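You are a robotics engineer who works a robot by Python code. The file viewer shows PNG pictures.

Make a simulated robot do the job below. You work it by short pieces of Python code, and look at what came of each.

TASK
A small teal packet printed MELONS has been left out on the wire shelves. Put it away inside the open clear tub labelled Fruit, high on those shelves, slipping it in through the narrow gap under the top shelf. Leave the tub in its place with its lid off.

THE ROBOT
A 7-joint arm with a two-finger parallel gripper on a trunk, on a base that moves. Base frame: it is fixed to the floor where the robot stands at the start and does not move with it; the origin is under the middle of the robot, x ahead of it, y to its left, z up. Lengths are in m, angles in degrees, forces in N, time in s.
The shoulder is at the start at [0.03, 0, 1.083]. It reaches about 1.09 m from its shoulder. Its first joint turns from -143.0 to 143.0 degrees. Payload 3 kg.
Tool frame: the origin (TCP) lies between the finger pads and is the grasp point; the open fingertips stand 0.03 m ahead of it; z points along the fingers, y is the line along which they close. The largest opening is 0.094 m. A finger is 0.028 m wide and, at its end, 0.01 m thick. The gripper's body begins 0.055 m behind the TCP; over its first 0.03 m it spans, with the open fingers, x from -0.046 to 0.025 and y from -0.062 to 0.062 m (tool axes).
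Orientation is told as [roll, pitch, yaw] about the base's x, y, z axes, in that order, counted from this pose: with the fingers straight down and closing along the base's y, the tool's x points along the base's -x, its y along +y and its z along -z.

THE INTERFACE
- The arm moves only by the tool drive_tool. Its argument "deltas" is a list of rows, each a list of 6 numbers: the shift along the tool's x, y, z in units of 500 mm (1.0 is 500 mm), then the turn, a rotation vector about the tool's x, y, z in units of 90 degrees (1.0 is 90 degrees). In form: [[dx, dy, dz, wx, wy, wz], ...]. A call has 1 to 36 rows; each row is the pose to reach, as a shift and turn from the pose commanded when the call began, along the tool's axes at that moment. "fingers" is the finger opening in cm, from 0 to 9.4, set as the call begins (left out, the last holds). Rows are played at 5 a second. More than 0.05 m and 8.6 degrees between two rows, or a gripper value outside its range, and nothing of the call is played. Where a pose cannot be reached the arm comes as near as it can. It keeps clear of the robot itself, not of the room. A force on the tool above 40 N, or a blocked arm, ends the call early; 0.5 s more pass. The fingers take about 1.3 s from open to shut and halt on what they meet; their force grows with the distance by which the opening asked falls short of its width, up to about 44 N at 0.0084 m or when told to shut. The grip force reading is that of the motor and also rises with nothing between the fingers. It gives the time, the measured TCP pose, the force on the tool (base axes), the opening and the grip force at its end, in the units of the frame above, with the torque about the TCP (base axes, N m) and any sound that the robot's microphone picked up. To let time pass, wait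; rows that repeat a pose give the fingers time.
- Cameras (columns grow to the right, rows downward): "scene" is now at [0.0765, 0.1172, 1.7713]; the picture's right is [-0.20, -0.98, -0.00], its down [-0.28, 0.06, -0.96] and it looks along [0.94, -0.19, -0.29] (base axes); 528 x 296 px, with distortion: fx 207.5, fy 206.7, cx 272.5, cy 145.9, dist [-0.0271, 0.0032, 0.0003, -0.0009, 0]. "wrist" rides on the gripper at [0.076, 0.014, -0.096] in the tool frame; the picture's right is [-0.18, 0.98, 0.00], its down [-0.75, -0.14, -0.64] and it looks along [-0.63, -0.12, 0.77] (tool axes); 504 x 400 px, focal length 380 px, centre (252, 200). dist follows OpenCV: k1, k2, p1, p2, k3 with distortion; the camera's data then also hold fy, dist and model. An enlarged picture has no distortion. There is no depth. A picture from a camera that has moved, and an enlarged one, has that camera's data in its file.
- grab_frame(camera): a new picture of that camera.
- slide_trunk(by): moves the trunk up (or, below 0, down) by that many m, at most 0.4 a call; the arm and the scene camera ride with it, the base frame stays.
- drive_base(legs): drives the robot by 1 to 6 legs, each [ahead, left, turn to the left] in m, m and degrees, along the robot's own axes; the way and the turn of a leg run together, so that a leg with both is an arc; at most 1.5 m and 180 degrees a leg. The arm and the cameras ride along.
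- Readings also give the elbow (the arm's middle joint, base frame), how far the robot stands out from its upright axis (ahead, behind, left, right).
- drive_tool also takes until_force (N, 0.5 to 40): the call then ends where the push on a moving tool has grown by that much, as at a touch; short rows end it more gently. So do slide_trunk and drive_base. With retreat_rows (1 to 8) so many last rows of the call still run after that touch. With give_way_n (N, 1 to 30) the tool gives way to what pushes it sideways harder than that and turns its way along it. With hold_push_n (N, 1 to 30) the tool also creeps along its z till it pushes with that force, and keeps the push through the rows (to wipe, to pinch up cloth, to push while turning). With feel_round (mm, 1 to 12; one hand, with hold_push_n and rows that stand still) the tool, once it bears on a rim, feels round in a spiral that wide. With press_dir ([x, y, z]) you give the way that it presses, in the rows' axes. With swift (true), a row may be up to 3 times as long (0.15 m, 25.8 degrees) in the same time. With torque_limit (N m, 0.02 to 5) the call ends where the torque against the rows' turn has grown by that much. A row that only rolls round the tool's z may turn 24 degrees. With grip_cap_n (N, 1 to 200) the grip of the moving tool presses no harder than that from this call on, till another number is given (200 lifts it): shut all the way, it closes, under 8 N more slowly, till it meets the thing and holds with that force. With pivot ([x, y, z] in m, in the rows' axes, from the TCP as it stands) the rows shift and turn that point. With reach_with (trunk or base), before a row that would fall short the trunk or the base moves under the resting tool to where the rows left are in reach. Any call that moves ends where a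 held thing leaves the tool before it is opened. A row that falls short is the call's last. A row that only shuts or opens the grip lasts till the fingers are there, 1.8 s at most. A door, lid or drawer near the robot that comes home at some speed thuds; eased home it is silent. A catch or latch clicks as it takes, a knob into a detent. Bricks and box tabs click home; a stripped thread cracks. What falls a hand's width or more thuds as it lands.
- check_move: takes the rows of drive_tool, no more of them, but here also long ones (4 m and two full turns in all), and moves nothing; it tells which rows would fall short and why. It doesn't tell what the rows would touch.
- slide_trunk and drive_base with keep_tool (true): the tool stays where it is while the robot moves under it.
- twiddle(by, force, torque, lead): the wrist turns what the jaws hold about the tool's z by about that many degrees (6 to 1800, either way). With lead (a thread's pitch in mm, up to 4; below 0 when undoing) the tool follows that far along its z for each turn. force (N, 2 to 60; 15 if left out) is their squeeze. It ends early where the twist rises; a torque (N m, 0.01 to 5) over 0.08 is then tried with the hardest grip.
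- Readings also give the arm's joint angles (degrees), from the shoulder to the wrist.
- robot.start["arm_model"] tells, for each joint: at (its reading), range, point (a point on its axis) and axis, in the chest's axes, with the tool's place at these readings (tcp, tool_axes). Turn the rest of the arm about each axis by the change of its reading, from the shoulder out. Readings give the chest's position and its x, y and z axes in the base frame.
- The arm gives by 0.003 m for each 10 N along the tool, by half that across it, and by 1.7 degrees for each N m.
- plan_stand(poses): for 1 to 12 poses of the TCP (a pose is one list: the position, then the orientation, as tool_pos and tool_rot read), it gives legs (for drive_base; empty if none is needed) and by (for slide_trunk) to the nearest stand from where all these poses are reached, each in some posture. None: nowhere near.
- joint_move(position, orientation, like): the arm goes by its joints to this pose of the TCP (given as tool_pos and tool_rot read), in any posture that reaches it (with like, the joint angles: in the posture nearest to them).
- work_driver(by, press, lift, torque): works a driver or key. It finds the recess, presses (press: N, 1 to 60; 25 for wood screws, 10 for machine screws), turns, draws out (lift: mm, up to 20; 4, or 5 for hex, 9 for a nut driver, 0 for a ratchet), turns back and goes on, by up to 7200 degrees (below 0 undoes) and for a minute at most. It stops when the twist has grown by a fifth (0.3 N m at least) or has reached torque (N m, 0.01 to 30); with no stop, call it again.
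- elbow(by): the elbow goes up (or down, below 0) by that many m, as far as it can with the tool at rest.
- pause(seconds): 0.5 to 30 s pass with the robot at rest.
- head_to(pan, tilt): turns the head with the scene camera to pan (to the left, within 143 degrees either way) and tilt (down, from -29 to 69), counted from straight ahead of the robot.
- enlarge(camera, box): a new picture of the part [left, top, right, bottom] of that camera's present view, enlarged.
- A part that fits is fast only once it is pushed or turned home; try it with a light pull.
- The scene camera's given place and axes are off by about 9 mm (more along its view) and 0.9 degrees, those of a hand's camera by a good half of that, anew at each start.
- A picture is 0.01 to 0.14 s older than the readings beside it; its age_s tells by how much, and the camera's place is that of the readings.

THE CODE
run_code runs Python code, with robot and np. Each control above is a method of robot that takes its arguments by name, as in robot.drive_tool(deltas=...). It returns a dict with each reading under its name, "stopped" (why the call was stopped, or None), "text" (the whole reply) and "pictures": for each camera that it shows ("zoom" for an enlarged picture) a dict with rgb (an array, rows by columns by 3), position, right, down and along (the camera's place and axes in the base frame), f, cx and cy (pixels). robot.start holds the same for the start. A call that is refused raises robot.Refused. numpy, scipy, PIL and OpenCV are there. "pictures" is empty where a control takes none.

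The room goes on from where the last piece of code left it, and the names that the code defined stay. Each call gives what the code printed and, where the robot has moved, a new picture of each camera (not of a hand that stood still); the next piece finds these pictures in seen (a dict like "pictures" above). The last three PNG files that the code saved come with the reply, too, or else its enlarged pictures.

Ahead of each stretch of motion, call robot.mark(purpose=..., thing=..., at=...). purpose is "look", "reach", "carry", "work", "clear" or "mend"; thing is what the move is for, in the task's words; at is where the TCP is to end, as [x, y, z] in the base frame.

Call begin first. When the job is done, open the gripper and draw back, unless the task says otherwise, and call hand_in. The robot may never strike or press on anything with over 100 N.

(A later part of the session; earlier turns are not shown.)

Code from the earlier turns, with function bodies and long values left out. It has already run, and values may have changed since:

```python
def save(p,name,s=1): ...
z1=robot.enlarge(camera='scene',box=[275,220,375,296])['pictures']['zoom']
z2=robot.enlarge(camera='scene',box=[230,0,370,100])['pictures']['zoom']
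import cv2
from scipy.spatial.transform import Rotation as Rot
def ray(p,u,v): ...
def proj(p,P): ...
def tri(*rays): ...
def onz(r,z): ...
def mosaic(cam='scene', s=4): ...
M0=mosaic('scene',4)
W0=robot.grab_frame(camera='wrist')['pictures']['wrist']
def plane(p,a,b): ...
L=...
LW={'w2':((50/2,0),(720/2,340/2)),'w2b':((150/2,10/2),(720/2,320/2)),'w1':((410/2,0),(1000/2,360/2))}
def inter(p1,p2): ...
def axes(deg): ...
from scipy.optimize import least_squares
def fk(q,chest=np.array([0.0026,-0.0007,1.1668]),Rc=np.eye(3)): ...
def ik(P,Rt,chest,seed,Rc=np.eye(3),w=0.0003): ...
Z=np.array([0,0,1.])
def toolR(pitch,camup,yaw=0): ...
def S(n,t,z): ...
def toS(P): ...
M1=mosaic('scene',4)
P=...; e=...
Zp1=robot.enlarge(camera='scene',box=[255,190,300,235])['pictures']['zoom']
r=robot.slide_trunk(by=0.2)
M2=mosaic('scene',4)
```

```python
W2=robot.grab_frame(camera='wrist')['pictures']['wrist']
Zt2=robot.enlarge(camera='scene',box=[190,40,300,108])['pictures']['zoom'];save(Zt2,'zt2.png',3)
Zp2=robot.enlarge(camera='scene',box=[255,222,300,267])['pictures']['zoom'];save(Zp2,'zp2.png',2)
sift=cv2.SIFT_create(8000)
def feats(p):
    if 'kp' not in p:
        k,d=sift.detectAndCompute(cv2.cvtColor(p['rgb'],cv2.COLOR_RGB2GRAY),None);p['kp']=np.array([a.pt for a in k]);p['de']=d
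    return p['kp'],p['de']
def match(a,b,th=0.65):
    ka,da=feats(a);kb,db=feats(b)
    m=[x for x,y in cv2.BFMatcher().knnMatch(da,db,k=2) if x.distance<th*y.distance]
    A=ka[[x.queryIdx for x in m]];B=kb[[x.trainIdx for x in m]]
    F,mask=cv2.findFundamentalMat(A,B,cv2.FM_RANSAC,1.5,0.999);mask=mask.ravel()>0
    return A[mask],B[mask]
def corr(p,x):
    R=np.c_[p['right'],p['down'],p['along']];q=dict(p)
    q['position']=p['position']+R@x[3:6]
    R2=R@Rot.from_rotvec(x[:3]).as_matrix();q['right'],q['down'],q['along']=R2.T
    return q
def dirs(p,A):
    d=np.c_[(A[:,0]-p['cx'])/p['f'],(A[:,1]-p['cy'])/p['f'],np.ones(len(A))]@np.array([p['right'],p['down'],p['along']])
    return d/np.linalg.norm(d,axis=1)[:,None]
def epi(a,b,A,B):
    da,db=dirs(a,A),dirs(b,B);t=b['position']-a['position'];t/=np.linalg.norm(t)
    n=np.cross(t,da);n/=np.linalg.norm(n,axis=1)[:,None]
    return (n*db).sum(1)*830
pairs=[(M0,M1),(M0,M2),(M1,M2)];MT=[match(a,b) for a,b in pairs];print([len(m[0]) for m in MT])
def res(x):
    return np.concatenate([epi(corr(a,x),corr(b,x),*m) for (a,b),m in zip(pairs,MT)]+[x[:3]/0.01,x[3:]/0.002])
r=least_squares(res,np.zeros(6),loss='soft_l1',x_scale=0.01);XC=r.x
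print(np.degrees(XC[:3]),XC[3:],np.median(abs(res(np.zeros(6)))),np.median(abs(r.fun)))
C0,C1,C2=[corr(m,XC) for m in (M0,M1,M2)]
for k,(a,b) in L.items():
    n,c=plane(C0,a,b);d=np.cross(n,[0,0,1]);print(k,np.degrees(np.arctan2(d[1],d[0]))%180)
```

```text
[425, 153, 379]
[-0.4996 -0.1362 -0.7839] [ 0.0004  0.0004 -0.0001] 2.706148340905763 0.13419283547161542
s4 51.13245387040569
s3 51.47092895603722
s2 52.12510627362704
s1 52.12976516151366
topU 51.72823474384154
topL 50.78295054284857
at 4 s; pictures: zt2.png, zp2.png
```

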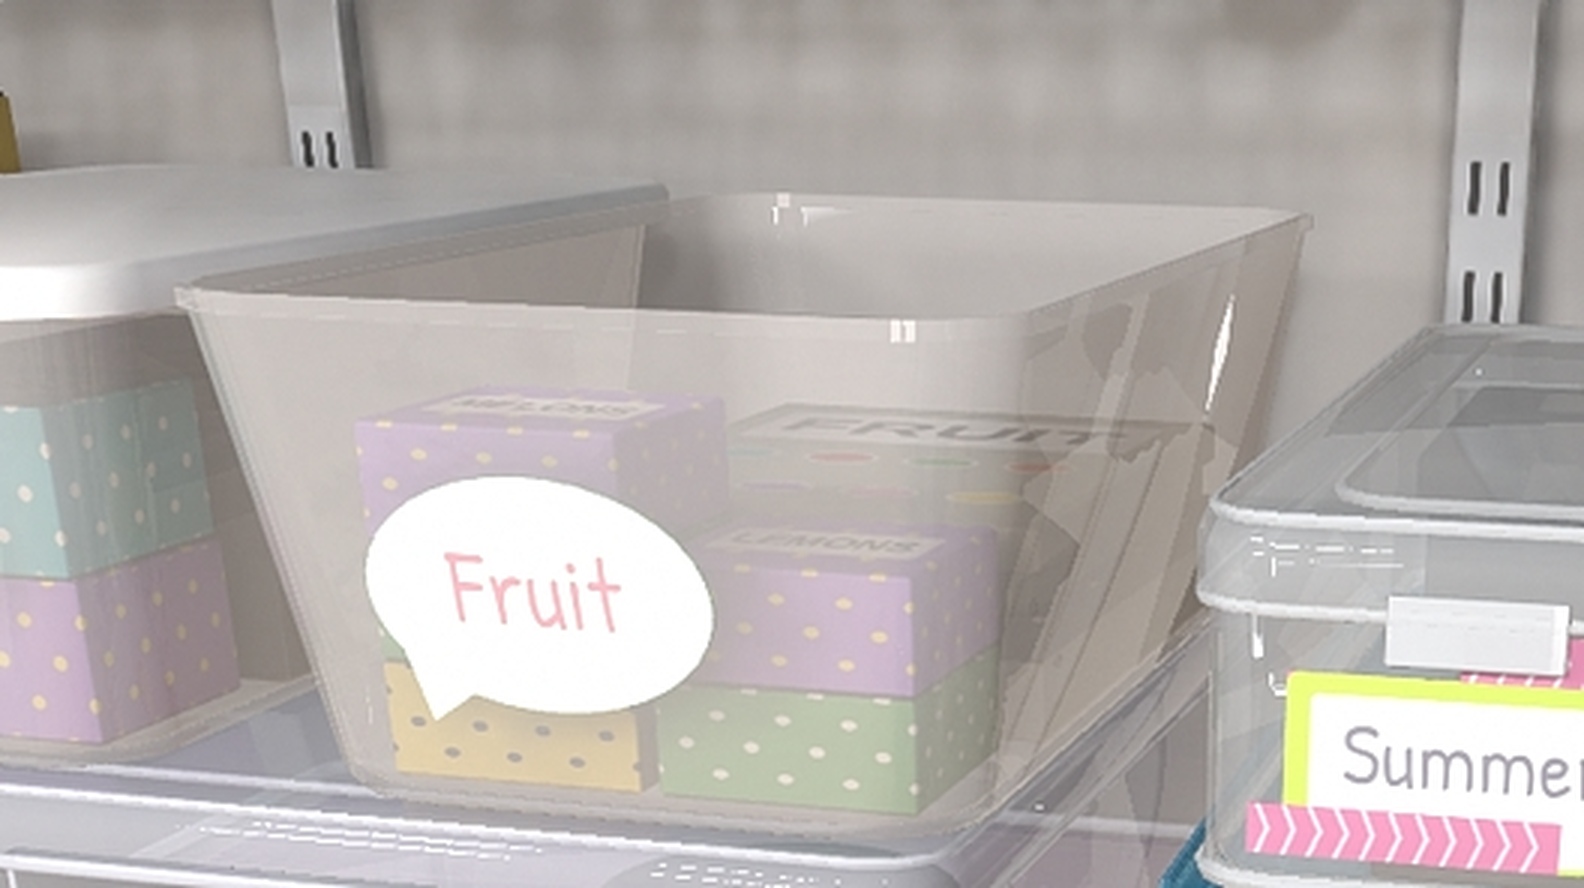

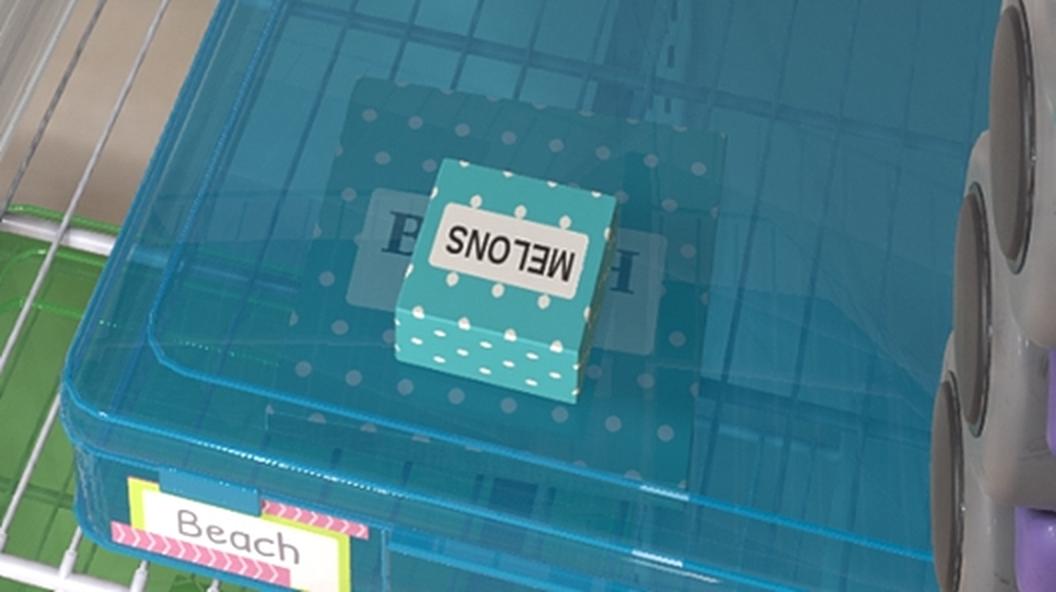

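```python
N,T=axes(51.2)
cz1,cz2,cZp1,cZp2,cZt2=[corr(m,XC) for m in (z1,z2,Zp1,Zp2,Zt2)]
def rr(p,q,s=1):return ray(p,(q[0]+.5)/s-.5,(q[1]+.5)/s-.5)
pk={'tbl':((449,146),(444,158)),'tbr':((644,181),(616,197)),'tfl':((394,285),(395,309)),'tfr':((602,327),(579,351)),'bfl':((395,350),(395,359)),'bfr':((598,393),(576,403))}
for k,(a,b) in pk.items():
    P,e=tri(rr(cZp1,a,2),rr(cZp2,b,2));print(k,toS(P),np.round(e,4))
for k,(a,b) in {'beachlabel tl':((94,481),(127,477)),'beachlabel tape':((77,541),(112,523)),'beach lidcorner':((25,372),(66,395))}.items():
    P,e=tri(rr(cZp1,a,2),rr(cZp2,b,2));print(k,toS(P),np.round(e,4))
tb={'labeltip':((378,417),(436,720)),'rimL':((289,218),(177,290)),'lemonTFR':((610,335),(910,577)),'greenBFR':((605,458),(917,812)),'greenBFL':((479,457),(664,795)),'melTFL':((357,288),(357,423)),'lemonTBR':((647,349),(995,530))}
for k,(a,b) in tb.items():
    P,e=tri(rr(cz2,a,2),rr(cZt2,b,3));print(k,toS(P),np.round(e,4))
def line2(r1,r2):
    (o1,d1),(o2,d2)=r1,r2
    o1,d1,o2,d2=[toS(v) for v in (o1,d1,o2,d2)]
    s=np.linalg.solve(np.c_[d1[[0,2]],-d2[[0,2]]],(o2-o1)[[0,2]]);return o1+s[0]*d1,o2+s[1]*d2
print('rim front',line2(rr(cz2,(450,195),2),rr(cZt2,(600,308),3)))
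print('top lip lower wire',line2(rr(C0,(900,18)),rr(C2,(700,71))))
print('top lip lower wire',line2(rr(cz2,(200,27),2),rr(C2,(700,71))))
print('s4 upper',line2(rr(C1,(1000,577)),rr(C2,(1000,790))))
print('s4 lower',line2(rr(C1,(1000,633)),rr(C2,(1000,827))))
print('s3 upper',line2(rr(C1,(1000,961)),rr(C2,(1000,1082))))
zr=line2(rr(cz2,(450,195),2),rr(cZt2,(600,308),3))[0][2]
for q in ((177,290),(400,300),(900,319),(1030,311),(1170,262),(1310,215),(1100,202),(780,194),(420,247)):
    print(q,toS(onz(rr(cZt2,q,3),zr)))
def onn(r,n):
    o,d=r;return o+d*(n-o@N)/(d@N)
for q in ((598,25),(1142,12)):print('bracket tip',toS(onn(rr(C2,q),0.57)))
for q in ((826,118),(1205,120)):print('bracket root',toS(onn(rr(C2,q),0.93)))
P,e=tri(rr(C0,(1462,88)),rr(C2,(1200,119)));print(toS(P),e)
```

```text
tbl [0.6279 0.2757 1.1512] [0.0001 0.0001]
tbr [0.6252 0.2124 1.1544] [0.0002 0.0002]
tfl [0.5626 0.2755 1.1549] [0.0001 0.0001]
tfr [0.5654 0.213  1.1518] [0. 0.]
bfl [0.5652 0.2761 1.1256] [0.0001 0.0001]
bfr [0.5659 0.2133 1.1243] [0.0001 0.0001]
beachlabel tl [0.5228 0.3587 1.092 ] [0.0002 0.0002]
beachlabel tape [0.5238 0.3662 1.0624] [0.0001 0.0001]
beach lidcorner [0.5124 0.3733 1.1441] [0.0004 0.0004]
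labeltip [0.5395 0.4214 1.8038] [0.0002 0.0002]
rimL [0.5332 0.4677 1.8939] [0.0001 0.0001]
lemonTFR [0.5587 0.3131 1.8384] [0.0002 0.0002]
greenBFR [0.5606 0.313  1.7855] [0.0006 0.0006]
greenBFL [0.5568 0.3744 1.7857] [0.0001 0.0001]
melTFL [0.5567 0.4426 1.865 ] [0.0004 0.0004]
lemonTBR [0.6193 0.3123 1.8383] [0. 0.]
rim front (array([0.525 , 0.3799, 1.8946]), array([0.525 , 0.3658, 1.8946]))
top lip lower wire (array([0.5843, 0.6223, 1.9994]), array([0.5843, 0.5491, 1.9994]))
top lip lower wire (array([0.5857, 0.5528, 1.9995]), array([0.5857, 0.5502, 1.9995]))
s4 upper (array([0.4922, 0.3071, 1.4798]), array([0.4922, 0.3153, 1.4798]))
s4 lower (array([0.5069, 0.3148, 1.4231]), array([0.5069, 0.323 , 1.4231]))
s3 upper (array([0.5122, 0.3326, 1.038 ]), array([0.5122, 0.3408, 1.038 ]))
(177, 290) [0.5264 0.463  1.8946]
(400, 300) [0.5247 0.4103 1.8946]
(900, 319) [0.527  0.3023 1.8946]
(1030, 311) [0.5503 0.2824 1.8946]
(1170, 262) [0.6686 0.2823 1.8946]
(1310, 215) [0.8337 0.2806 1.8946]
(1100, 202) [0.8607 0.3524 1.8946]
(780, 194) [0.8536 0.4554 1.8946]
(420, 247) [0.6388 0.4664 1.8946]
bracket tip [0.57   0.6129 2.0258]
bracket tip [0.57   0.2324 2.0256]
bracket root [0.93   0.6542 1.9816]
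bracket root [0.93   0.2384 1.9811]
[0.8974 0.2377 1.9808] [0.0012664347222097673, 0.0012664347222097695]
at 4 s; pictures: none, as the robot has not moved
```

```python
from scipy.spatial.transform import Slerp
from scipy.interpolate import PchipInterpolator
R0=np.diag([-1.,1,-1])
def poseof(r):return np.array(r['tool_pos']),Rot.from_euler('xyz',r['tool_rot'],degrees=True).as_matrix()@R0
def rpy(R):return Rot.from_matrix(R@R0.T).as_euler('xyz',degrees=True)
def rows(cur,poses):
    P,R=cur
    return [list(map(float,np.r_[R.T@(p-P)/0.5,Rot.from_matrix(R.T@r).as_rotvec()/(np.pi/2)])) for p,r in poses]
def path(way,n):
    Ps=np.array([w[0] for w in way]);Rs=Rot.from_matrix([w[1] for w in way])
    d=[max(np.linalg.norm(Ps[i+1]-Ps[i]),(Rs[i].inv()*Rs[i+1]).magnitude()*0.3,1e-4) for i in range(len(way)-1)]
    s=np.r_[0,np.cumsum(d)];s/=s[-1]
    u=np.arange(1,n+1)/n;u=np.clip(0.35*u+0.65*(3*u**2-2*u**3),0,1)
    return list(zip(PchipInterpolator(s,Ps)(u),Slerp(s,Rs)(u).as_matrix()))
def show(r):
    P,R=poseof(r);print('stopped',r['stopped'],'| TCP(n,t,z)',toS(P),'rot',r['tool_rot'],'elbow',toS(np.array(r['elbow'])),'F',r['ft_force'],'open',r['opening'],r['gripper_force'],'q',r['joint angles'],'trunk',r['trunk travel left (down, up)'])
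st=robot.grab_frame(camera='wrist');print(st.keys())
cur=(np.array([0.3373,-0.2036,1.1982]),Rot.from_euler('xyz',[0.1,0.1,0],degrees=True).as_matrix()@R0)
Rg=toolR(40,0)
G=S(0.581,0.244,1.165)
pre=G-0.085*Rg[:,2]
pp=path([cur,(pre,Rg)],11)
print(robot.check_move(deltas=rows(cur,pp+[(G,Rg)]))['text'])
q=np.array([33.4,9.8,0.7,33.9,-4.5,5.0,-29.7]);ch=np.array([0.0033,-0.001,1.3667])
for p,R in pp+[(G,Rg)]:
    q,e1,e2=ik(p,R,ch,q);pts=fk(q,ch)[2];print(q.round(1),'el',toS(pts[3]),'wr',toS(pts[5]))
Pl=S(0.575,0.342,1.898)
print(robot.plan_stand(poses=[list(map(float,np.r_[p,rpy(Rg)])) for p in (Pl,S(0.46,0.342,1.955),S(0.55,0.342,1.95))])['text'])
```

```text
dict_keys(['stopped', 'text', 'taken', 'pictures'])
every row is in reach
[ 32.6   9.9   0.8  33.8  -3.4   4.3 -28.4] el [0.3382 0.0491 1.6537] wr [0.3891 0.059  1.3941]
[ 31.    9.9   0.8  33.9  -1.4   3.  -26.2] el [0.3368 0.0577 1.6546] wr [0.3861 0.0694 1.3947]
[ 28.8   9.9   0.6  34.    1.5   1.3 -23.3] el [0.3351 0.0703 1.6545] wr [0.3822 0.0837 1.3943]
[ 26.   10.    0.3  34.    5.3  -0.7 -20. ] el [0.3328 0.0871 1.6528] wr [0.3777 0.1014 1.3923]
[ 22.7  10.2  -0.2  33.9  10.2  -2.8 -16.7] el [0.3297 0.1079 1.6489] wr [0.3733 0.1222 1.3881]
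[ 19.1  10.7  -1.   33.6  16.2  -4.8 -13.6] el [0.3254 0.1312 1.6426] wr [0.3694 0.1452 1.3819]
[ 15.6  11.2  -1.8  33.1  23.   -6.6 -11.4] el [0.3199 0.1549 1.6342] wr [0.3667 0.1693 1.3741]
[ 12.5  11.8  -2.6  32.4  30.4  -8.1 -10.4] el [0.314  0.176  1.6246] wr [0.3653 0.1931 1.3654]
[ 10.   12.4  -3.1  31.7  37.3  -9.4 -10.7] el [0.309  0.1925 1.6147] wr [0.3651 0.2147 1.357 ]
[  8.1  13.   -3.3  30.9  42.7 -10.3 -11.5] el [0.3056 0.2038 1.606 ] wr [0.3657 0.2324 1.3498]
[  7.   13.4  -3.3  30.4  46.1 -11.  -12.2] el [0.3037 0.2104 1.6   ] wr [0.3665 0.2439 1.345 ]
[ 12.5  17.6  -2.7  24.9  51.5  -8.9 -25.1] el [0.3355 0.1868 1.5303] wr [0.4316 0.2439 1.2904]
legs: [[0.375, 0.225, 0.0], [0.0, 0.0, -90.0]]
by: 0.0
at 4 s; pictures: scene, wrist
```

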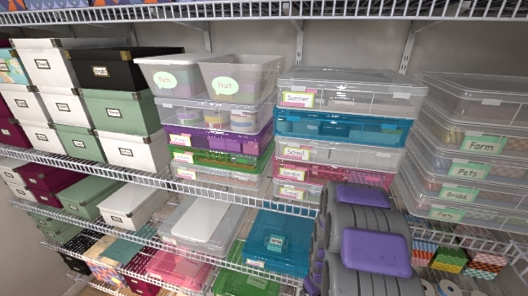

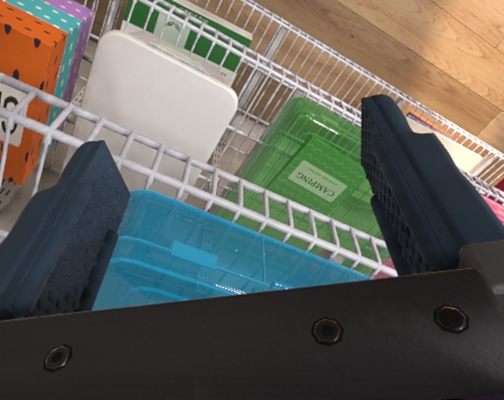

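```python
robot.mark(purpose='reach',thing='MELONS packet',at=G.tolist())
r=robot.drive_tool(deltas=rows(cur,pp));show(r);cmd=(pre,Rg);R3=r
W3=robot.grab_frame(camera='wrist')['pictures']['wrist'];save(W3,'w3.png',3)
print({k:v for k,v in W3.items() if k!='rgb'})
```

```text
stopped None | TCP(n,t,z) [0.5146 0.2458 1.2211] rot [-0.2, -50.2, -38.5] elbow [0.2893 0.2376 1.5993] F [-0.2, 0.4, 0.8] open 0.0938 0.0 q [0.7, 13.2, -1.2, 34.2, 40.2, -15.4, -1.1] trunk [-0.374, 0.016]
{'position': array([ 0.4686, -0.0431,  1.2241]), 'right': array([0.7046, 0.6958, 0.1389]), 'down': array([-0.0951, -0.1014,  0.9903]), 'along': array([ 0.7032, -0.711 , -0.0053]), 'f': 379.5, 'cx': 252.0, 'cy': 200.0, 'age_s': 0.033}
at 8 s; pictures: scene, wrist, w3.png
```

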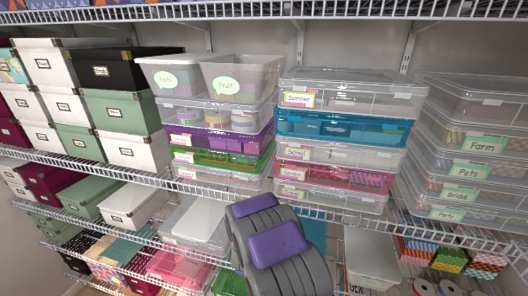

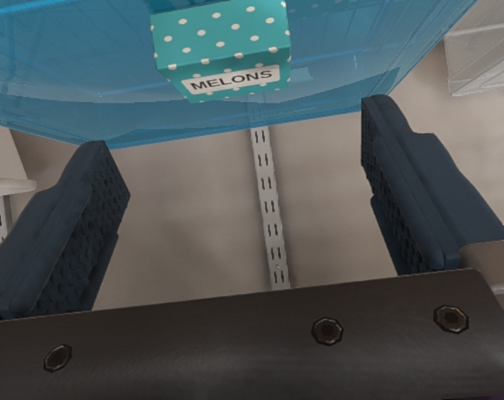

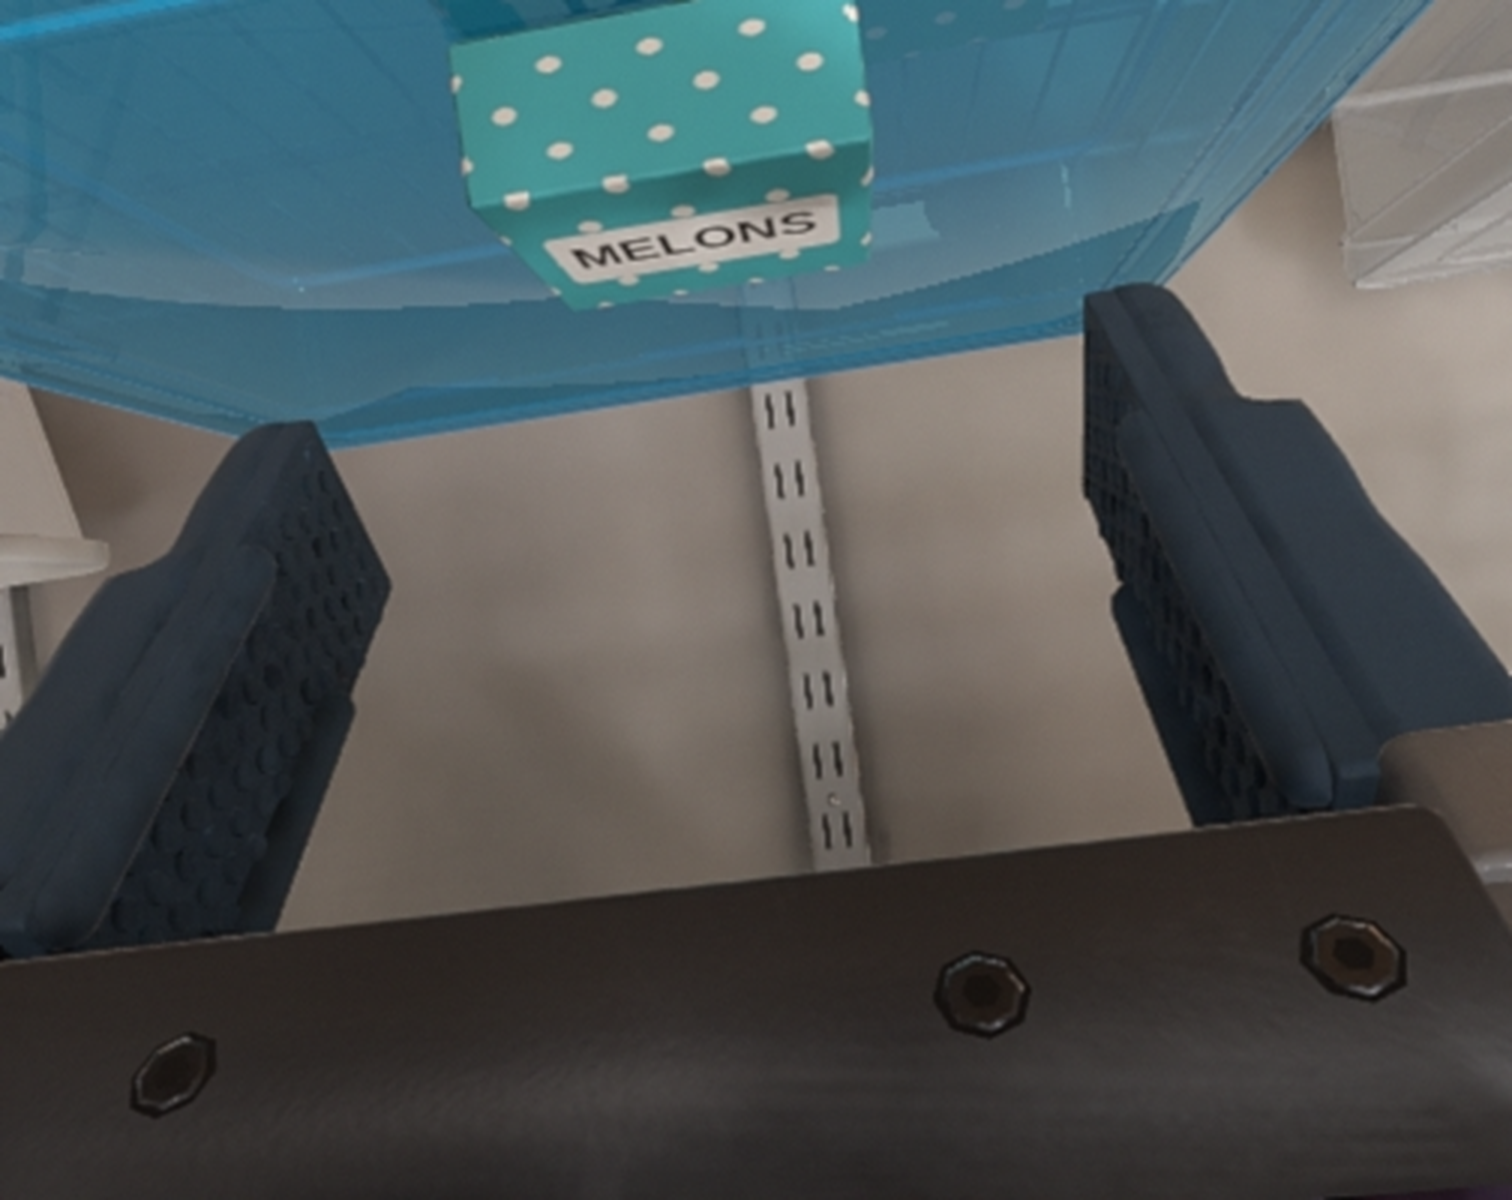

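```python
wq={'tfl':(872,138),'tfr':(472,208),'tbl':(868,262),'tbr':(576,310),'bfr':(451,45)}
for k,q in wq.items():
    P,e=tri(rr(cZp1,pk[k][0],2),rr(cZp2,pk[k][1],2),*[rr(W3,q,3)]*4);print(k,toS(P),np.round(e[:3],4))
Pt,Rt=poseof(R3)
def totool(r,Pt,Rt):return Rt.T@(r[0]-Pt),Rt.T@r[1]
FT=[((1086,295),.0469),((1086,495),.0469),((313,423),-.0469),((390,585),-.0469)]
for q,y in FT:
    o,d=totool(rr(W3,q,3),Pt,Rt);print(q,o+d*(y-o[1])/d[1])
print(o)
for q,x in (((1160,285),.012),((1235,398),.012),((1300,402),.012),((1390,520),.012),((1512,690),.012)):
    o,d=totool(rr(W3,q,3),Pt,Rt);print('outer',q,o+d*(x-o[0])/d[0])
# packet pose from the wrist view alone, width known
def boxpts(x,w=0.063):
    c=S(*x[:3]);Rz=Rot.from_euler('z',x[3]).as_matrix();n,t=Rz@N,Rz@T;l,h=x[4],x[5]
    return {a+b+cc:c+Z*h/2*(1 if a=='t' else -1)+n*l/2*(1 if b=='b' else -1)+t*w/2*(1 if cc=='l' else -1) for a in 'tb' for b in 'fb' for cc in 'lr'}
f=lambda x:np.concatenate([proj(W3,boxpts(x)[k])-((np.array(q)+.5)/3-.5) for k,q in wq.items()])
s=least_squares(f,[.595,.244,1.14,0,.062,.028]);print(s.x,np.degrees(s.x[3]),s.fun.round(1))
```

```text
tfl [0.5565 0.2692 1.1607] [0.0047 0.0051 0.0024]
tfr [0.5555 0.209  1.1607] [0.0027 0.0039 0.0016]
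tbl [0.6177 0.2679 1.1607] [0.0051 0.0058 0.0027]
tbr [0.6169 0.208  1.1606] [0.0032 0.0045 0.0019]
bfr [0.5535 0.2095 1.1373] [0.0018 0.0035 0.0012]
(1086, 295) [0.0003 0.0469 0.0516]
(1086, 495) [-0.0337  0.0469  0.0516]
(313, 423) [ 0.0191 -0.0469  0.0157]
(390, 585) [-0.0041 -0.0469  0.0147]
[ 0.076   0.0145 -0.096 ]
outer (1160, 285) [0.012  0.0502 0.0282]
outer (1235, 398) [0.012  0.0504 0.0023]
outer (1300, 402) [ 0.012   0.0557 -0.0002]
outer (1390, 520) [ 0.012   0.0561 -0.0195]
outer (1512, 690) [ 0.012   0.0559 -0.0395]
[ 0.599   0.235   1.1428 -0.0247  0.0653  0.0259] -1.4150914895107916 [-0.1 -0.1  0.3 -0.   0.1 -0.  -0.1  0.2 -0.2  0. ]
at 8 s; pictures: none, as the robot has not moved
```

```python
def px(q,s):return (np.array(q)+.5)/s-.5
def fitres(v):
    xw=v[:6];b=v[6:12];w=v[12];zt,hw,xc=v[13:16];ds=v[16:22]
    Wc=corr(W3,xw);out=[]
    for (q,y),sx in zip(FT,(1,-1,1,-1)):
        out.append((proj(Wc,Pt+Rt@np.array([xc+sx*hw,y,zt]))-px(q,3))/0.8)
    B=boxpts(b,w)
    for k,q in wq.items():out.append((proj(Wc,B[k])-px(q,3))/0.5)
    for k,(a,c) in pk.items():
        out.append((proj(corr(Zp1,XC+ds),B[k])-px(a,2))/0.8);out.append((proj(corr(Zp2,XC+ds),B[k])-px(c,2))/0.8)
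    out+= [xw[:3]/0.006,xw[3:]/0.004,[(zt-.03)/.0015,(hw-.0135)/.001,xc/.001],ds[:3]/0.003,ds[3:]/0.006]
    return np.concatenate(out)
v0=np.r_[np.zeros(6),.595,.244,1.14,0,.062,.028,.063,.03,.014,0,np.zeros(6)]
s=least_squares(fitres,v0,x_scale=0.01);v=s.x;sd=np.sqrt(np.diag(np.linalg.inv(s.jac.T@s.jac)))
print('wrist',np.degrees(v[:3]),v[3:6]);print('box',v[6:13],np.degrees(v[9]),sd[6:13]);print('finger',v[13:16]);print('scene',np.degrees(v[16:19]),v[19:]);print(s.fun.round(1))
XW=v[:6];XS=XC+v[16:22];BX=v[6:13]
Wc=corr(W3,XW)
for q,x in (((1160,285),.012),((1235,398),.012),((1300,402),.012),((1390,520),.012),((1512,690),.012)):
    o,d=totool(rr(Wc,q,3),Pt,Rt);print('outer',q,o+d*(x-o[0])/d[0])
```

```text
wrist [ 0.4649  0.3812 -0.4214] [ 0.0049 -0.002   0.0026]
box [ 0.6006  0.2411  1.1402 -0.008   0.0627  0.0261  0.063 ] -0.45792798617914604 [0.0019 0.0004 0.0013 0.0039 0.0005 0.0003 0.0004]
finger [0.0295 0.0134 0.0001]
scene [0.0846 0.0893 0.0605] [ 0.0033 -0.0018  0.0011]
[ 0.3  0.8 -0.5 -1.9 -0.7 -0.6  1.1  1.7 -0.8  0.8  0.2  0.   1.7 -0.5
 -0.8 -0.5 -0.  -0.2  0.1 -0.9 -0.2 -0.5 -0.5  0.5  0.5 -0.2  0.6  0.5
  0.2 -0.5 -0.4  0.6 -0.5  0.9  0.  -0.3  0.3 -0.   0.2 -0.5 -0.2  0.3
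  1.4  1.1 -1.2  1.2 -0.5  0.6 -0.4 -0.1  0.1  0.5  0.5  0.4  0.5 -0.3
  0.2]
outer (1160, 285) [0.012  0.056  0.0326]
outer (1235, 398) [0.012  0.0561 0.0062]
outer (1300, 402) [0.012  0.0614 0.0038]
outer (1390, 520) [ 0.012   0.0616 -0.0158]
outer (1512, 690) [ 0.012   0.0614 -0.0359]
at 8 s; pictures: none, as the robot has not moved
```

```python
G=S(0.587,0.241,1.166)
cur=poseof(R3)
Rg=toolR(40,0,-0.3)
robot.mark(purpose='reach',thing='MELONS packet',at=G.tolist())
r=robot.drive_tool(deltas=rows(cur,path([cur,(G,Rg)],7)));show(r);R4=r
W4=robot.grab_frame(camera='wrist')['pictures']['wrist'];save(W4,'w4.png',2)
if r['stopped'] is None and np.linalg.norm(poseof(r)[0]-G)<0.004:
    r=robot.drive_tool(deltas=[[0]*6],fingers=0,grip_cap_n=18);show(r);R5=r
    W5=robot.grab_frame(camera='wrist')['pictures']['wrist'];save(W5,'w5.png',3)
```

```text
stopped None | TCP(n,t,z) [0.5873 0.2406 1.1674] rot [0.1, -49.9, -39.3] elbow [0.3525 0.2294 1.5385] F [-0.3, 0.1, -0.4] open 0.0938 0.1 q [8.0, 17.5, -2.0, 30.1, 36.4, -14.3, -2.7] trunk [-0.374, 0.016]
stopped None | TCP(n,t,z) [0.5884 0.2397 1.1655] rot [0.0, -49.9, -39.2] elbow [0.3514 0.2299 1.5405] F [-0.1, 0.8, 0.0] open 0.067 15.5 q [8.0, 17.5, -2.1, 30.0, 36.6, -14.2, -2.9] trunk [-0.374, 0.016]
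at 11 s; pictures: scene, wrist, w4.png, w5.png
```

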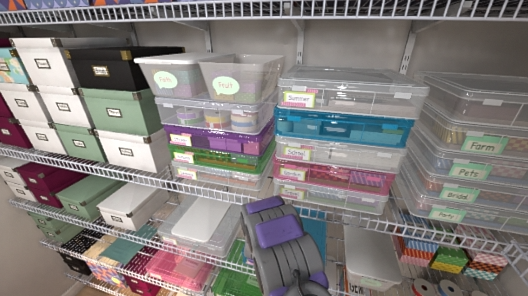

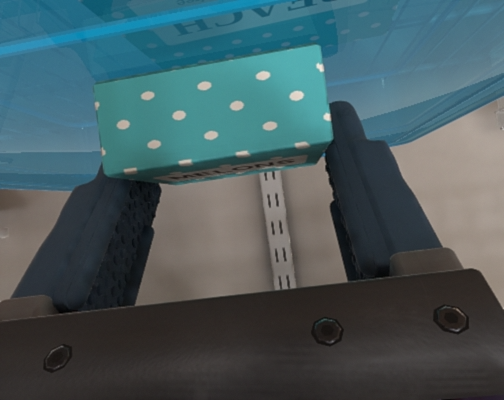

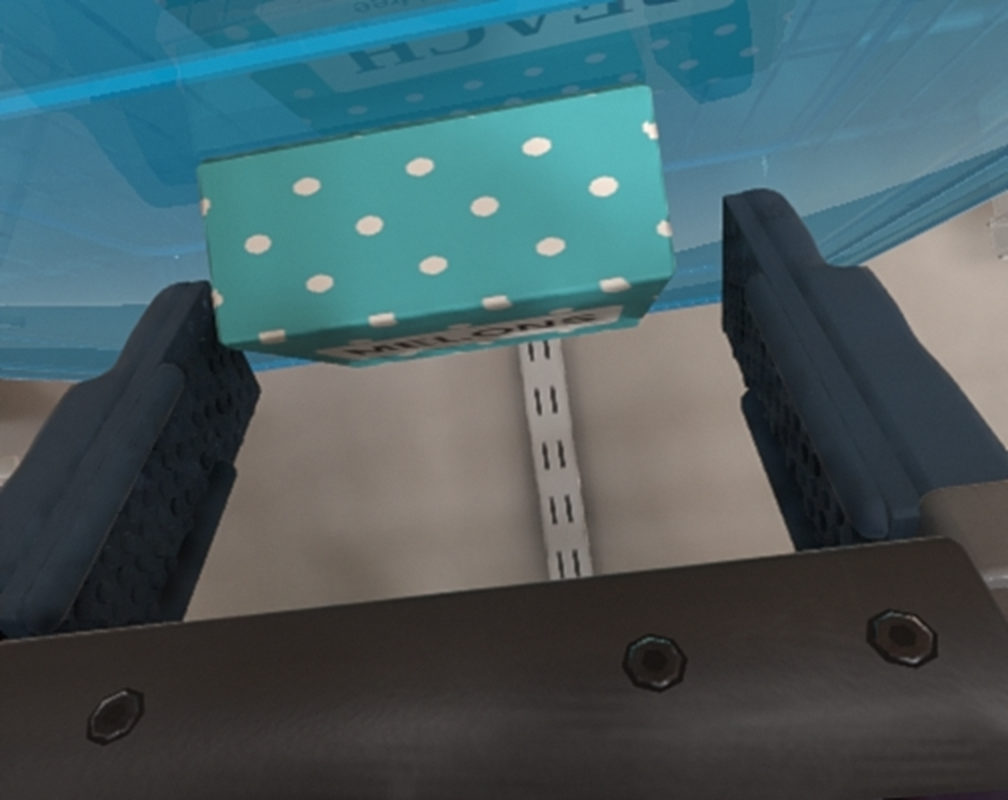

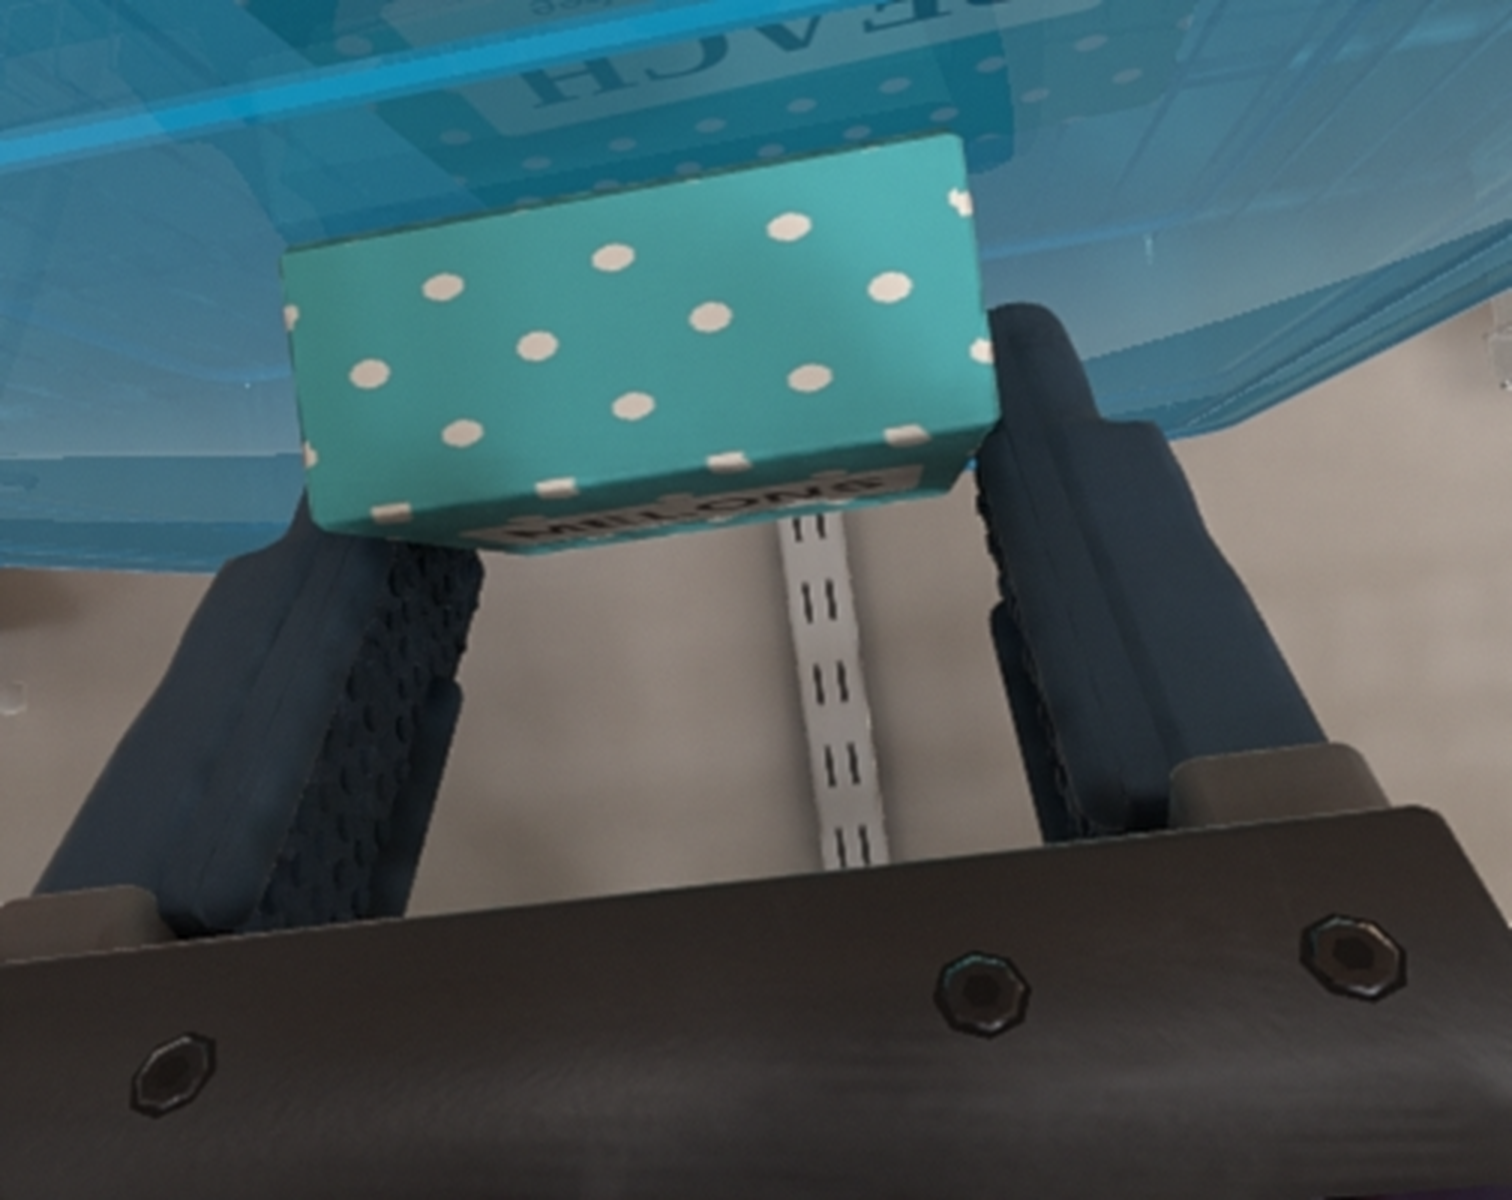

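```python
print(R4['time'],R5['time']);print(R5['text'])
w4={'tfl':(674,276),'tfr':(222,348),'tbl':(638,325),'tbr':(360,366),'bfr':(199,165),'bfl':(651,85)}
w5={'tfl':(1001,422),'tfr':(315,532),'tbl':(947,492),'tbr':(528,555),'bfr':(282,253),'bfl':(961,132)}
def fit2(v):
    out=[fitres(v[:22])];B=boxpts(v[6:12],v[12]);Wc=corr(W4,v[:6]);Wc['position']=Wc['position']+v[22:25]
    for k,q in w4.items():out.append((proj(Wc,B[k])-px(q,2))/0.6)
    out.append(v[22:25]/0.001);return np.concatenate(out)
s=least_squares(fit2,np.r_[v[:22],0,0,0],x_scale=0.01);v=s.x
print('wrist',np.degrees(v[:3]),v[3:6]);print('box',v[6:13],np.degrees(v[9]));print('finger',v[13:16]);print('scene',np.degrees(v[16:19]),v[19:22],v[22:]);print(s.fun.round(1))
for k in wq:
    P,e=tri(rr(corr(W3,v[:6]),wq[k],3),rr(corr(W4,v[:6]),w4[k],2));print(k,toS(P),np.round(e,4))
za=robot.enlarge(camera='wrist',box=[280,80,400,200])['pictures']['zoom'];save(za,'za.png',2)
zb=robot.enlarge(camera='wrist',box=[70,130,200,240])['pictures']['zoom'];save(zb,'zb.png',2)
P5,Rt5=poseof(R5)
for op in (.067,.063):
  print(op,[(proj(corr(W5,v[:6]),P5+Rt5@np.array([sx*.0134,sy*op/2,.0295]))*3+1).round() for sy in (1,-1) for sx in (1,-1)])
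```

```text
9.5 11.2
time: 11.2
tool_pos: [0.6088, -0.1819, 1.1655]
tool_rot: [0.0, -49.9, -39.2]
ft_force: [-0.1, 0.8, 0.0]
mean force: [-0.12, -0.08, -0.09]
wrist_torque: [0.0, -0.01, 0.02]
opening: 0.067
gripper_force: 15.5
joint angles: [8.0, 17.5, -2.1, 30.0, 36.6, -14.2, -2.9]
elbow: [0.4179, -0.041, 1.5405]
joints allow a turn about the tool's z of: [220.0, -210.0]
trunk travel left (down, up): [-0.374, 0.016]
robot x, y, heading: [0.0036, 0.0006, -0.4]
stands out: [0.66, 0.282, 0.254, 0.254]
chest position: [0.0036, -0.0005, 1.3678]
chest axes: [[1.0, 0.0, -0.0026], [0.0, 1.0, 0.0], [0.0026, 0.0, 1.0]]
head pan, tilt: [-24.9, 26.9]
wrist [ 0.1908  0.426  -0.4077] [ 0.0047 -0.0027  0.0025]
box [ 0.6002  0.2411  1.1409 -0.0104  0.0633  0.0257  0.0628] -0.5958160248354504
finger [0.0295 0.0135 0.0001]
scene [0.115  0.1461 0.0905] [ 0.0024 -0.0018 -0.0001] [ 0.0014  0.0011 -0.0002]
[ 0.3  0.9 -0.6 -1.9 -0.8 -0.6  1.2  1.6 -0.4  0.8 -0.1 -0.2  1.3 -0.5
 -0.8 -0.8 -0.3  0.4  0.7 -1.2  0.3 -0.9 -0.5  0.2  0.5 -0.6  0.7  0.9
  0.3 -0.1 -0.8  1.1 -0.9  1.4  0.1 -0.5  0.4 -0.  -0.2 -0.7 -0.5  0.3
  0.6  1.2 -1.2  1.2 -0.7  0.6 -0.4 -0.   0.1  0.7  0.8  0.5  0.4 -0.3
 -0.   1.2  1.2  0.7 -1.6  2.4  0.2 -1.6  0.4  0.1  0.1 -2.2 -0.3  1.4
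  1.1 -0.2]
tfl [0.5709 0.2722 1.1531] [0.001 0.001]
tfr [0.5632 0.211  1.1553] [0.0007 0.0007]
tbl [0.6342 0.2709 1.1535] [0.0009 0.0009]
tbr [0.6292 0.2094 1.1544] [0.0008 0.0008]
bfr [0.5609 0.2121 1.1315] [0.0005 0.0005]
0.067 [array([977., 311.]), array([987., 499.]), array([428., 399.]), array([497., 568.])]
0.063 [array([959., 314.]), array([972., 501.]), array([444., 396.]), array([511., 566.])]
at 11 s; pictures: za.png, zb.png
```

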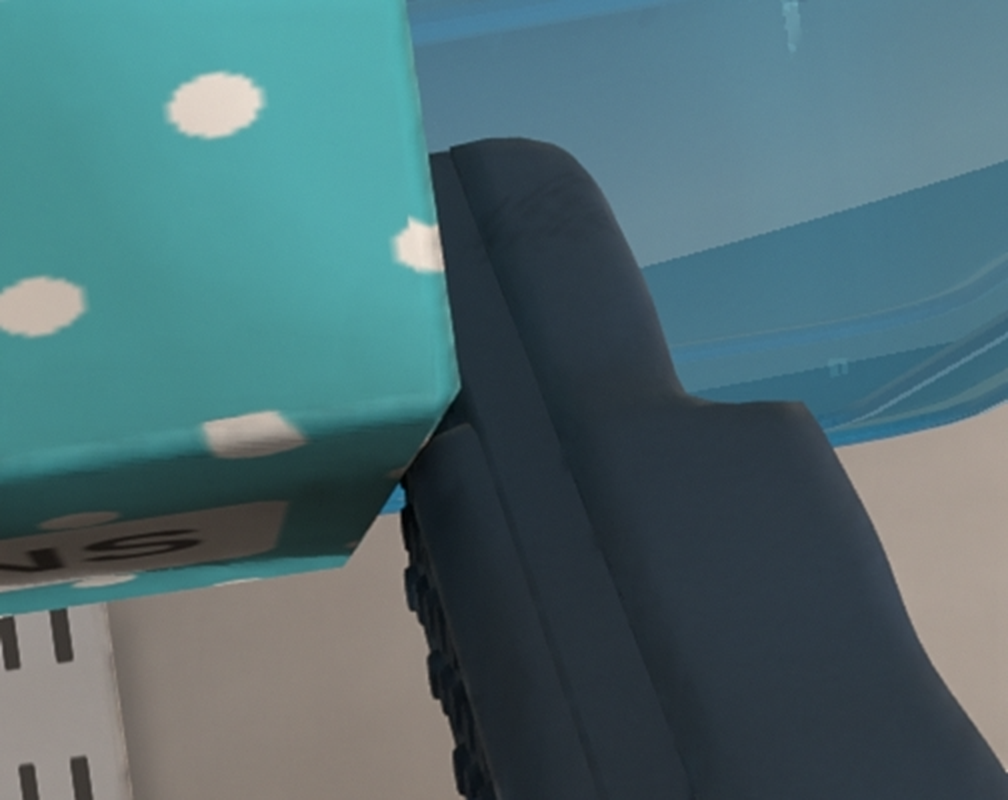

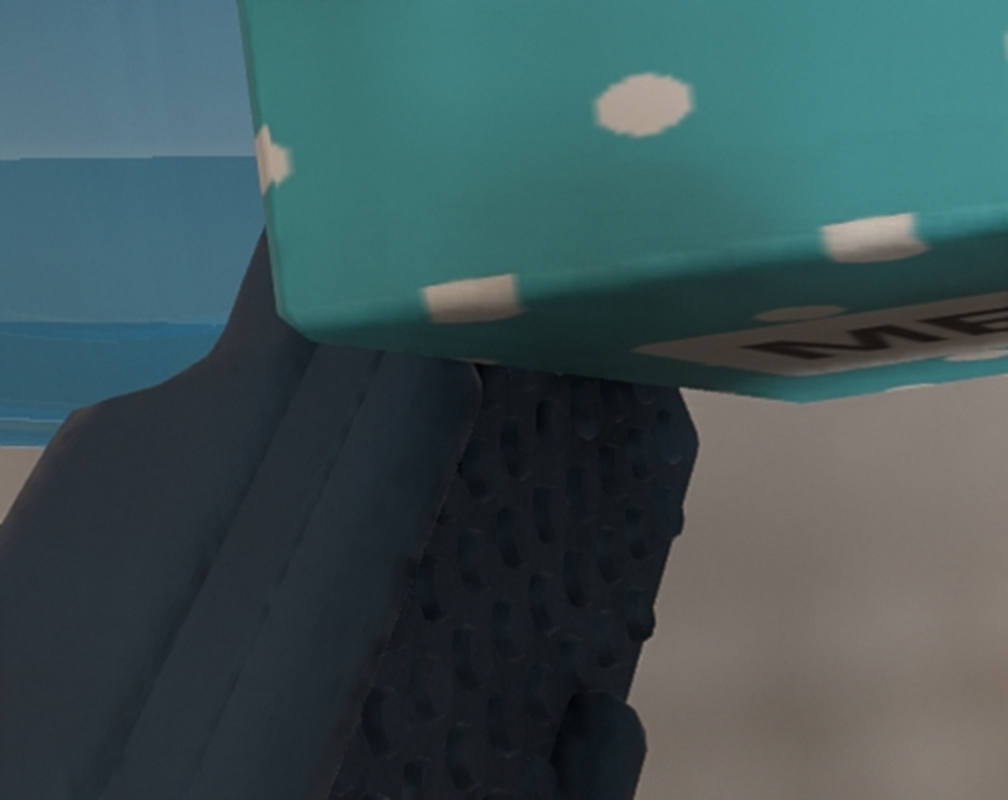

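```python
XW=v[:6];XS=XC+v[16:22];BX=v[6:13]
cur=(G,Rg)
base=np.array([0.0036,0.0006,0]);hd=-0.4;nd=51.2-90
def robpose(a,l,z,pit):
    Rz=Rot.from_euler('z',hd,degrees=True).as_matrix()
    return base+Rz@np.array([a,l,z]),toolR(pit,0,hd-nd)
for bn in (0.13,0.15,0.17,0.19):
    print('bn',bn);q=np.array([0,-10,0,20,0,20,0.]);ps=[]
    for n,z,pit in ((.47,1.957,20),(.56,1.95,22),(.58,1.898,40)):
        p,R=robpose(n-bn,0,z,pit);ps.append((p,R))
        q,e1,e2=ik(p,R,ch,q);print(q.round(1),round(e1,4),fk(q,ch)[2][3])
    way=[cur,(S(.57,.241,1.205),Rg),(S(.42,.241,1.27),toolR(40,0,8)),robpose(.42,0,1.6,30),ps[0]]
    print(robot.check_move(deltas=rows(cur,path(way,28)+ps[1:]))['text'])
```

```text
bn 0.13
[  0.2 -14.4  -0.   19.2  -0.1  25.5   0.2] 0.0 [ 0.     -0.0001  1.813 ]
[ 0.2 -9.4 -0.  16.  -0.1 25.4  0.1] 0.0 [ 0.0838 -0.0006  1.8193]
[ 0.2 -5.5  0.  12.1 -0.2 32.7  0.1] 0.0 [ 0.1491 -0.0009  1.8088]
would fall short: row 7, 8, 9, 10, 11, 12, 13, 14, 15, 16, 17, 18, 19, 20, 21, 22, 23, 24, 25 (row 7: joint 4 at its end (1 is at the shoulder); short by 0.037 m and 2.0 degrees; another posture of the arm reaches the last pose; with reach_with the robot looks for a place from which the rows are in reach)
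bn 0.15
[  0.2 -15.3  -0.   19.6  -0.1  26.    0.2] 0.0 [-0.0152 -0.      1.8095]
[  0.2 -10.6  -0.   17.   -0.1  25.3   0.1] 0.0 [ 0.0632 -0.0005  1.8198]
[ 0.2 -7.2  0.  14.  -0.1 31.9  0.1] 0.0 [ 0.1208 -0.0008  1.815 ]
would fall short: row 7, 8, 9, 10, 11, 12, 13, 14, 15, 16, 17, 18, 19, 20, 21, 22, 23, 24, 25, 26 (row 7: joint 4 at its end (1 is at the shoulder); short by 0.037 m and 2.0 degrees; another posture of the arm reaches the last pose; with reach_with the robot looks for a place from which the rows are in reach)
bn 0.17
[  0.2 -16.2  -0.1  19.8  -0.1  26.5   0.2] 0.0 [-0.0294  0.0001  1.8054]
[  0.2 -11.8  -0.   17.8  -0.1  25.4   0.2] 0.0 [ 0.044  -0.0004  1.8191]
[ 0.2 -8.6  0.  15.3 -0.1 31.5  0.1] 0.0 [ 0.0967 -0.0007  1.8183]
would fall short: row 7, 8, 9, 10, 11, 12, 13, 14, 15, 16, 17, 18, 19, 20, 21, 22, 23, 24, 25, 26, 27 (row 7: joint 4 at its end (1 is at the shoulder); short by 0.037 m and 2.0 degrees; another posture of the arm reaches the last pose; with reach_with the robot looks for a place from which the rows are in reach)
bn 0.19
[  0.2 -17.1  -0.1  20.   -0.1  27.1   0.2] 0.0 [-0.0427  0.0001  1.801 ]
[  0.2 -12.8  -0.   18.4  -0.1  25.6   0.2] 0.0 [ 0.0261 -0.0003  1.8174]
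[ 0.2 -9.9 -0.  16.4 -0.1 31.4  0.1] 0.0 [ 0.0751 -0.0006  1.8197]
would fall short: row 6, 7, 8, 9, 10, 11, 12, 13, 14, 15, 16, 17, 18, 19, 20, 21, 22, 23, 24, 25, 26, 27, 28 (row 6: joint 4 at its end (1 is at the shoulder); short by 0.003 m and 0.0 degrees; another posture of the arm reaches the last pose; with reach_with the robot looks for a place from which the rows are in reach)
at 11 s; pictures: scene, wrist
```

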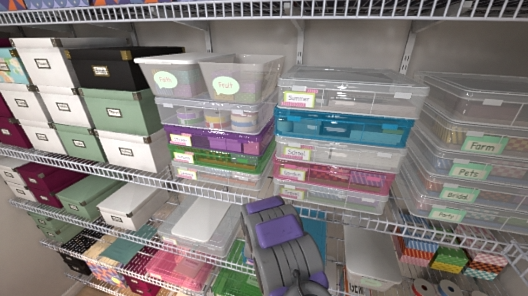

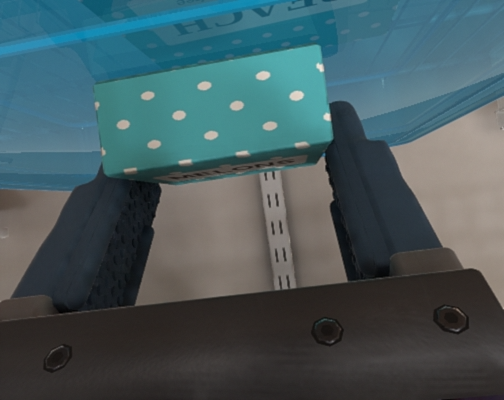

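```python
print(fk(np.array(R5['joint angles']),ch)[0],R5['tool_pos'])
def polar(rad,b,z,pit,yaw=None):
    a=np.radians(b);return np.array([0.031+rad*np.cos(a),rad*np.sin(a),z]),toolR(pit,0,(b if yaw is None else yaw)-nd)
def ok(ps):return robot.check_move(deltas=rows(cur,ps))['text']
for bn in (0.08,0.10,0.13,0.16):
    ps=[robpose(n-bn,0,z,pit) for n,z,pit in ((.47,1.957,20),(.56,1.95,22),(.58,1.898,40))]
    way=[cur,(S(.572,.243,1.205),Rg),polar(.54,2,1.29,42,-15),polar(.54,4,1.55,40,2),polar(.49,2,1.8,30),ps[0]]
    print(bn,[toS(w[0]).round(3) for w in way]);print(ok(path(way,30)+ps[1:]))
```

```text
[ 0.5188 -0.137   1.1439] [0.6088, -0.1819, 1.1655]
0.08 [array([0.587, 0.241, 1.166]), array([0.572, 0.243, 1.205]), array([0.433, 0.372, 1.29 ]), array([0.42 , 0.386, 1.55 ]), array([0.395, 0.34 , 1.8  ]), array([0.308, 0.245, 1.957])]
every row is in reach
0.1 [array([0.587, 0.241, 1.166]), array([0.572, 0.243, 1.205]), array([0.433, 0.372, 1.29 ]), array([0.42 , 0.386, 1.55 ]), array([0.395, 0.34 , 1.8  ]), array([0.292, 0.233, 1.957])]
would fall short: row 30 (row 30: the arm would meet the robot's body; short by 0.014 m and 1.0 degrees; another posture of the arm reaches the last pose; with reach_with the robot looks for a place from which the rows are in reach)
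0.13 [array([0.587, 0.241, 1.166]), array([0.572, 0.243, 1.205]), array([0.433, 0.372, 1.29 ]), array([0.42 , 0.386, 1.55 ]), array([0.395, 0.34 , 1.8  ]), array([0.269, 0.214, 1.957])]
would fall short: row 28 (row 28: the arm would meet the robot's body; short by 0.012 m and 0.0 degrees; another posture of the arm reaches the last pose; with reach_with the robot looks for a place from which the rows are in reach)
0.16 [array([0.587, 0.241, 1.166]), array([0.572, 0.243, 1.205]), array([0.433, 0.372, 1.29 ]), array([0.42 , 0.386, 1.55 ]), array([0.395, 0.34 , 1.8  ]), array([0.245, 0.195, 1.957])]
every row is in reach
at 11 s; pictures: scene, wrist
```

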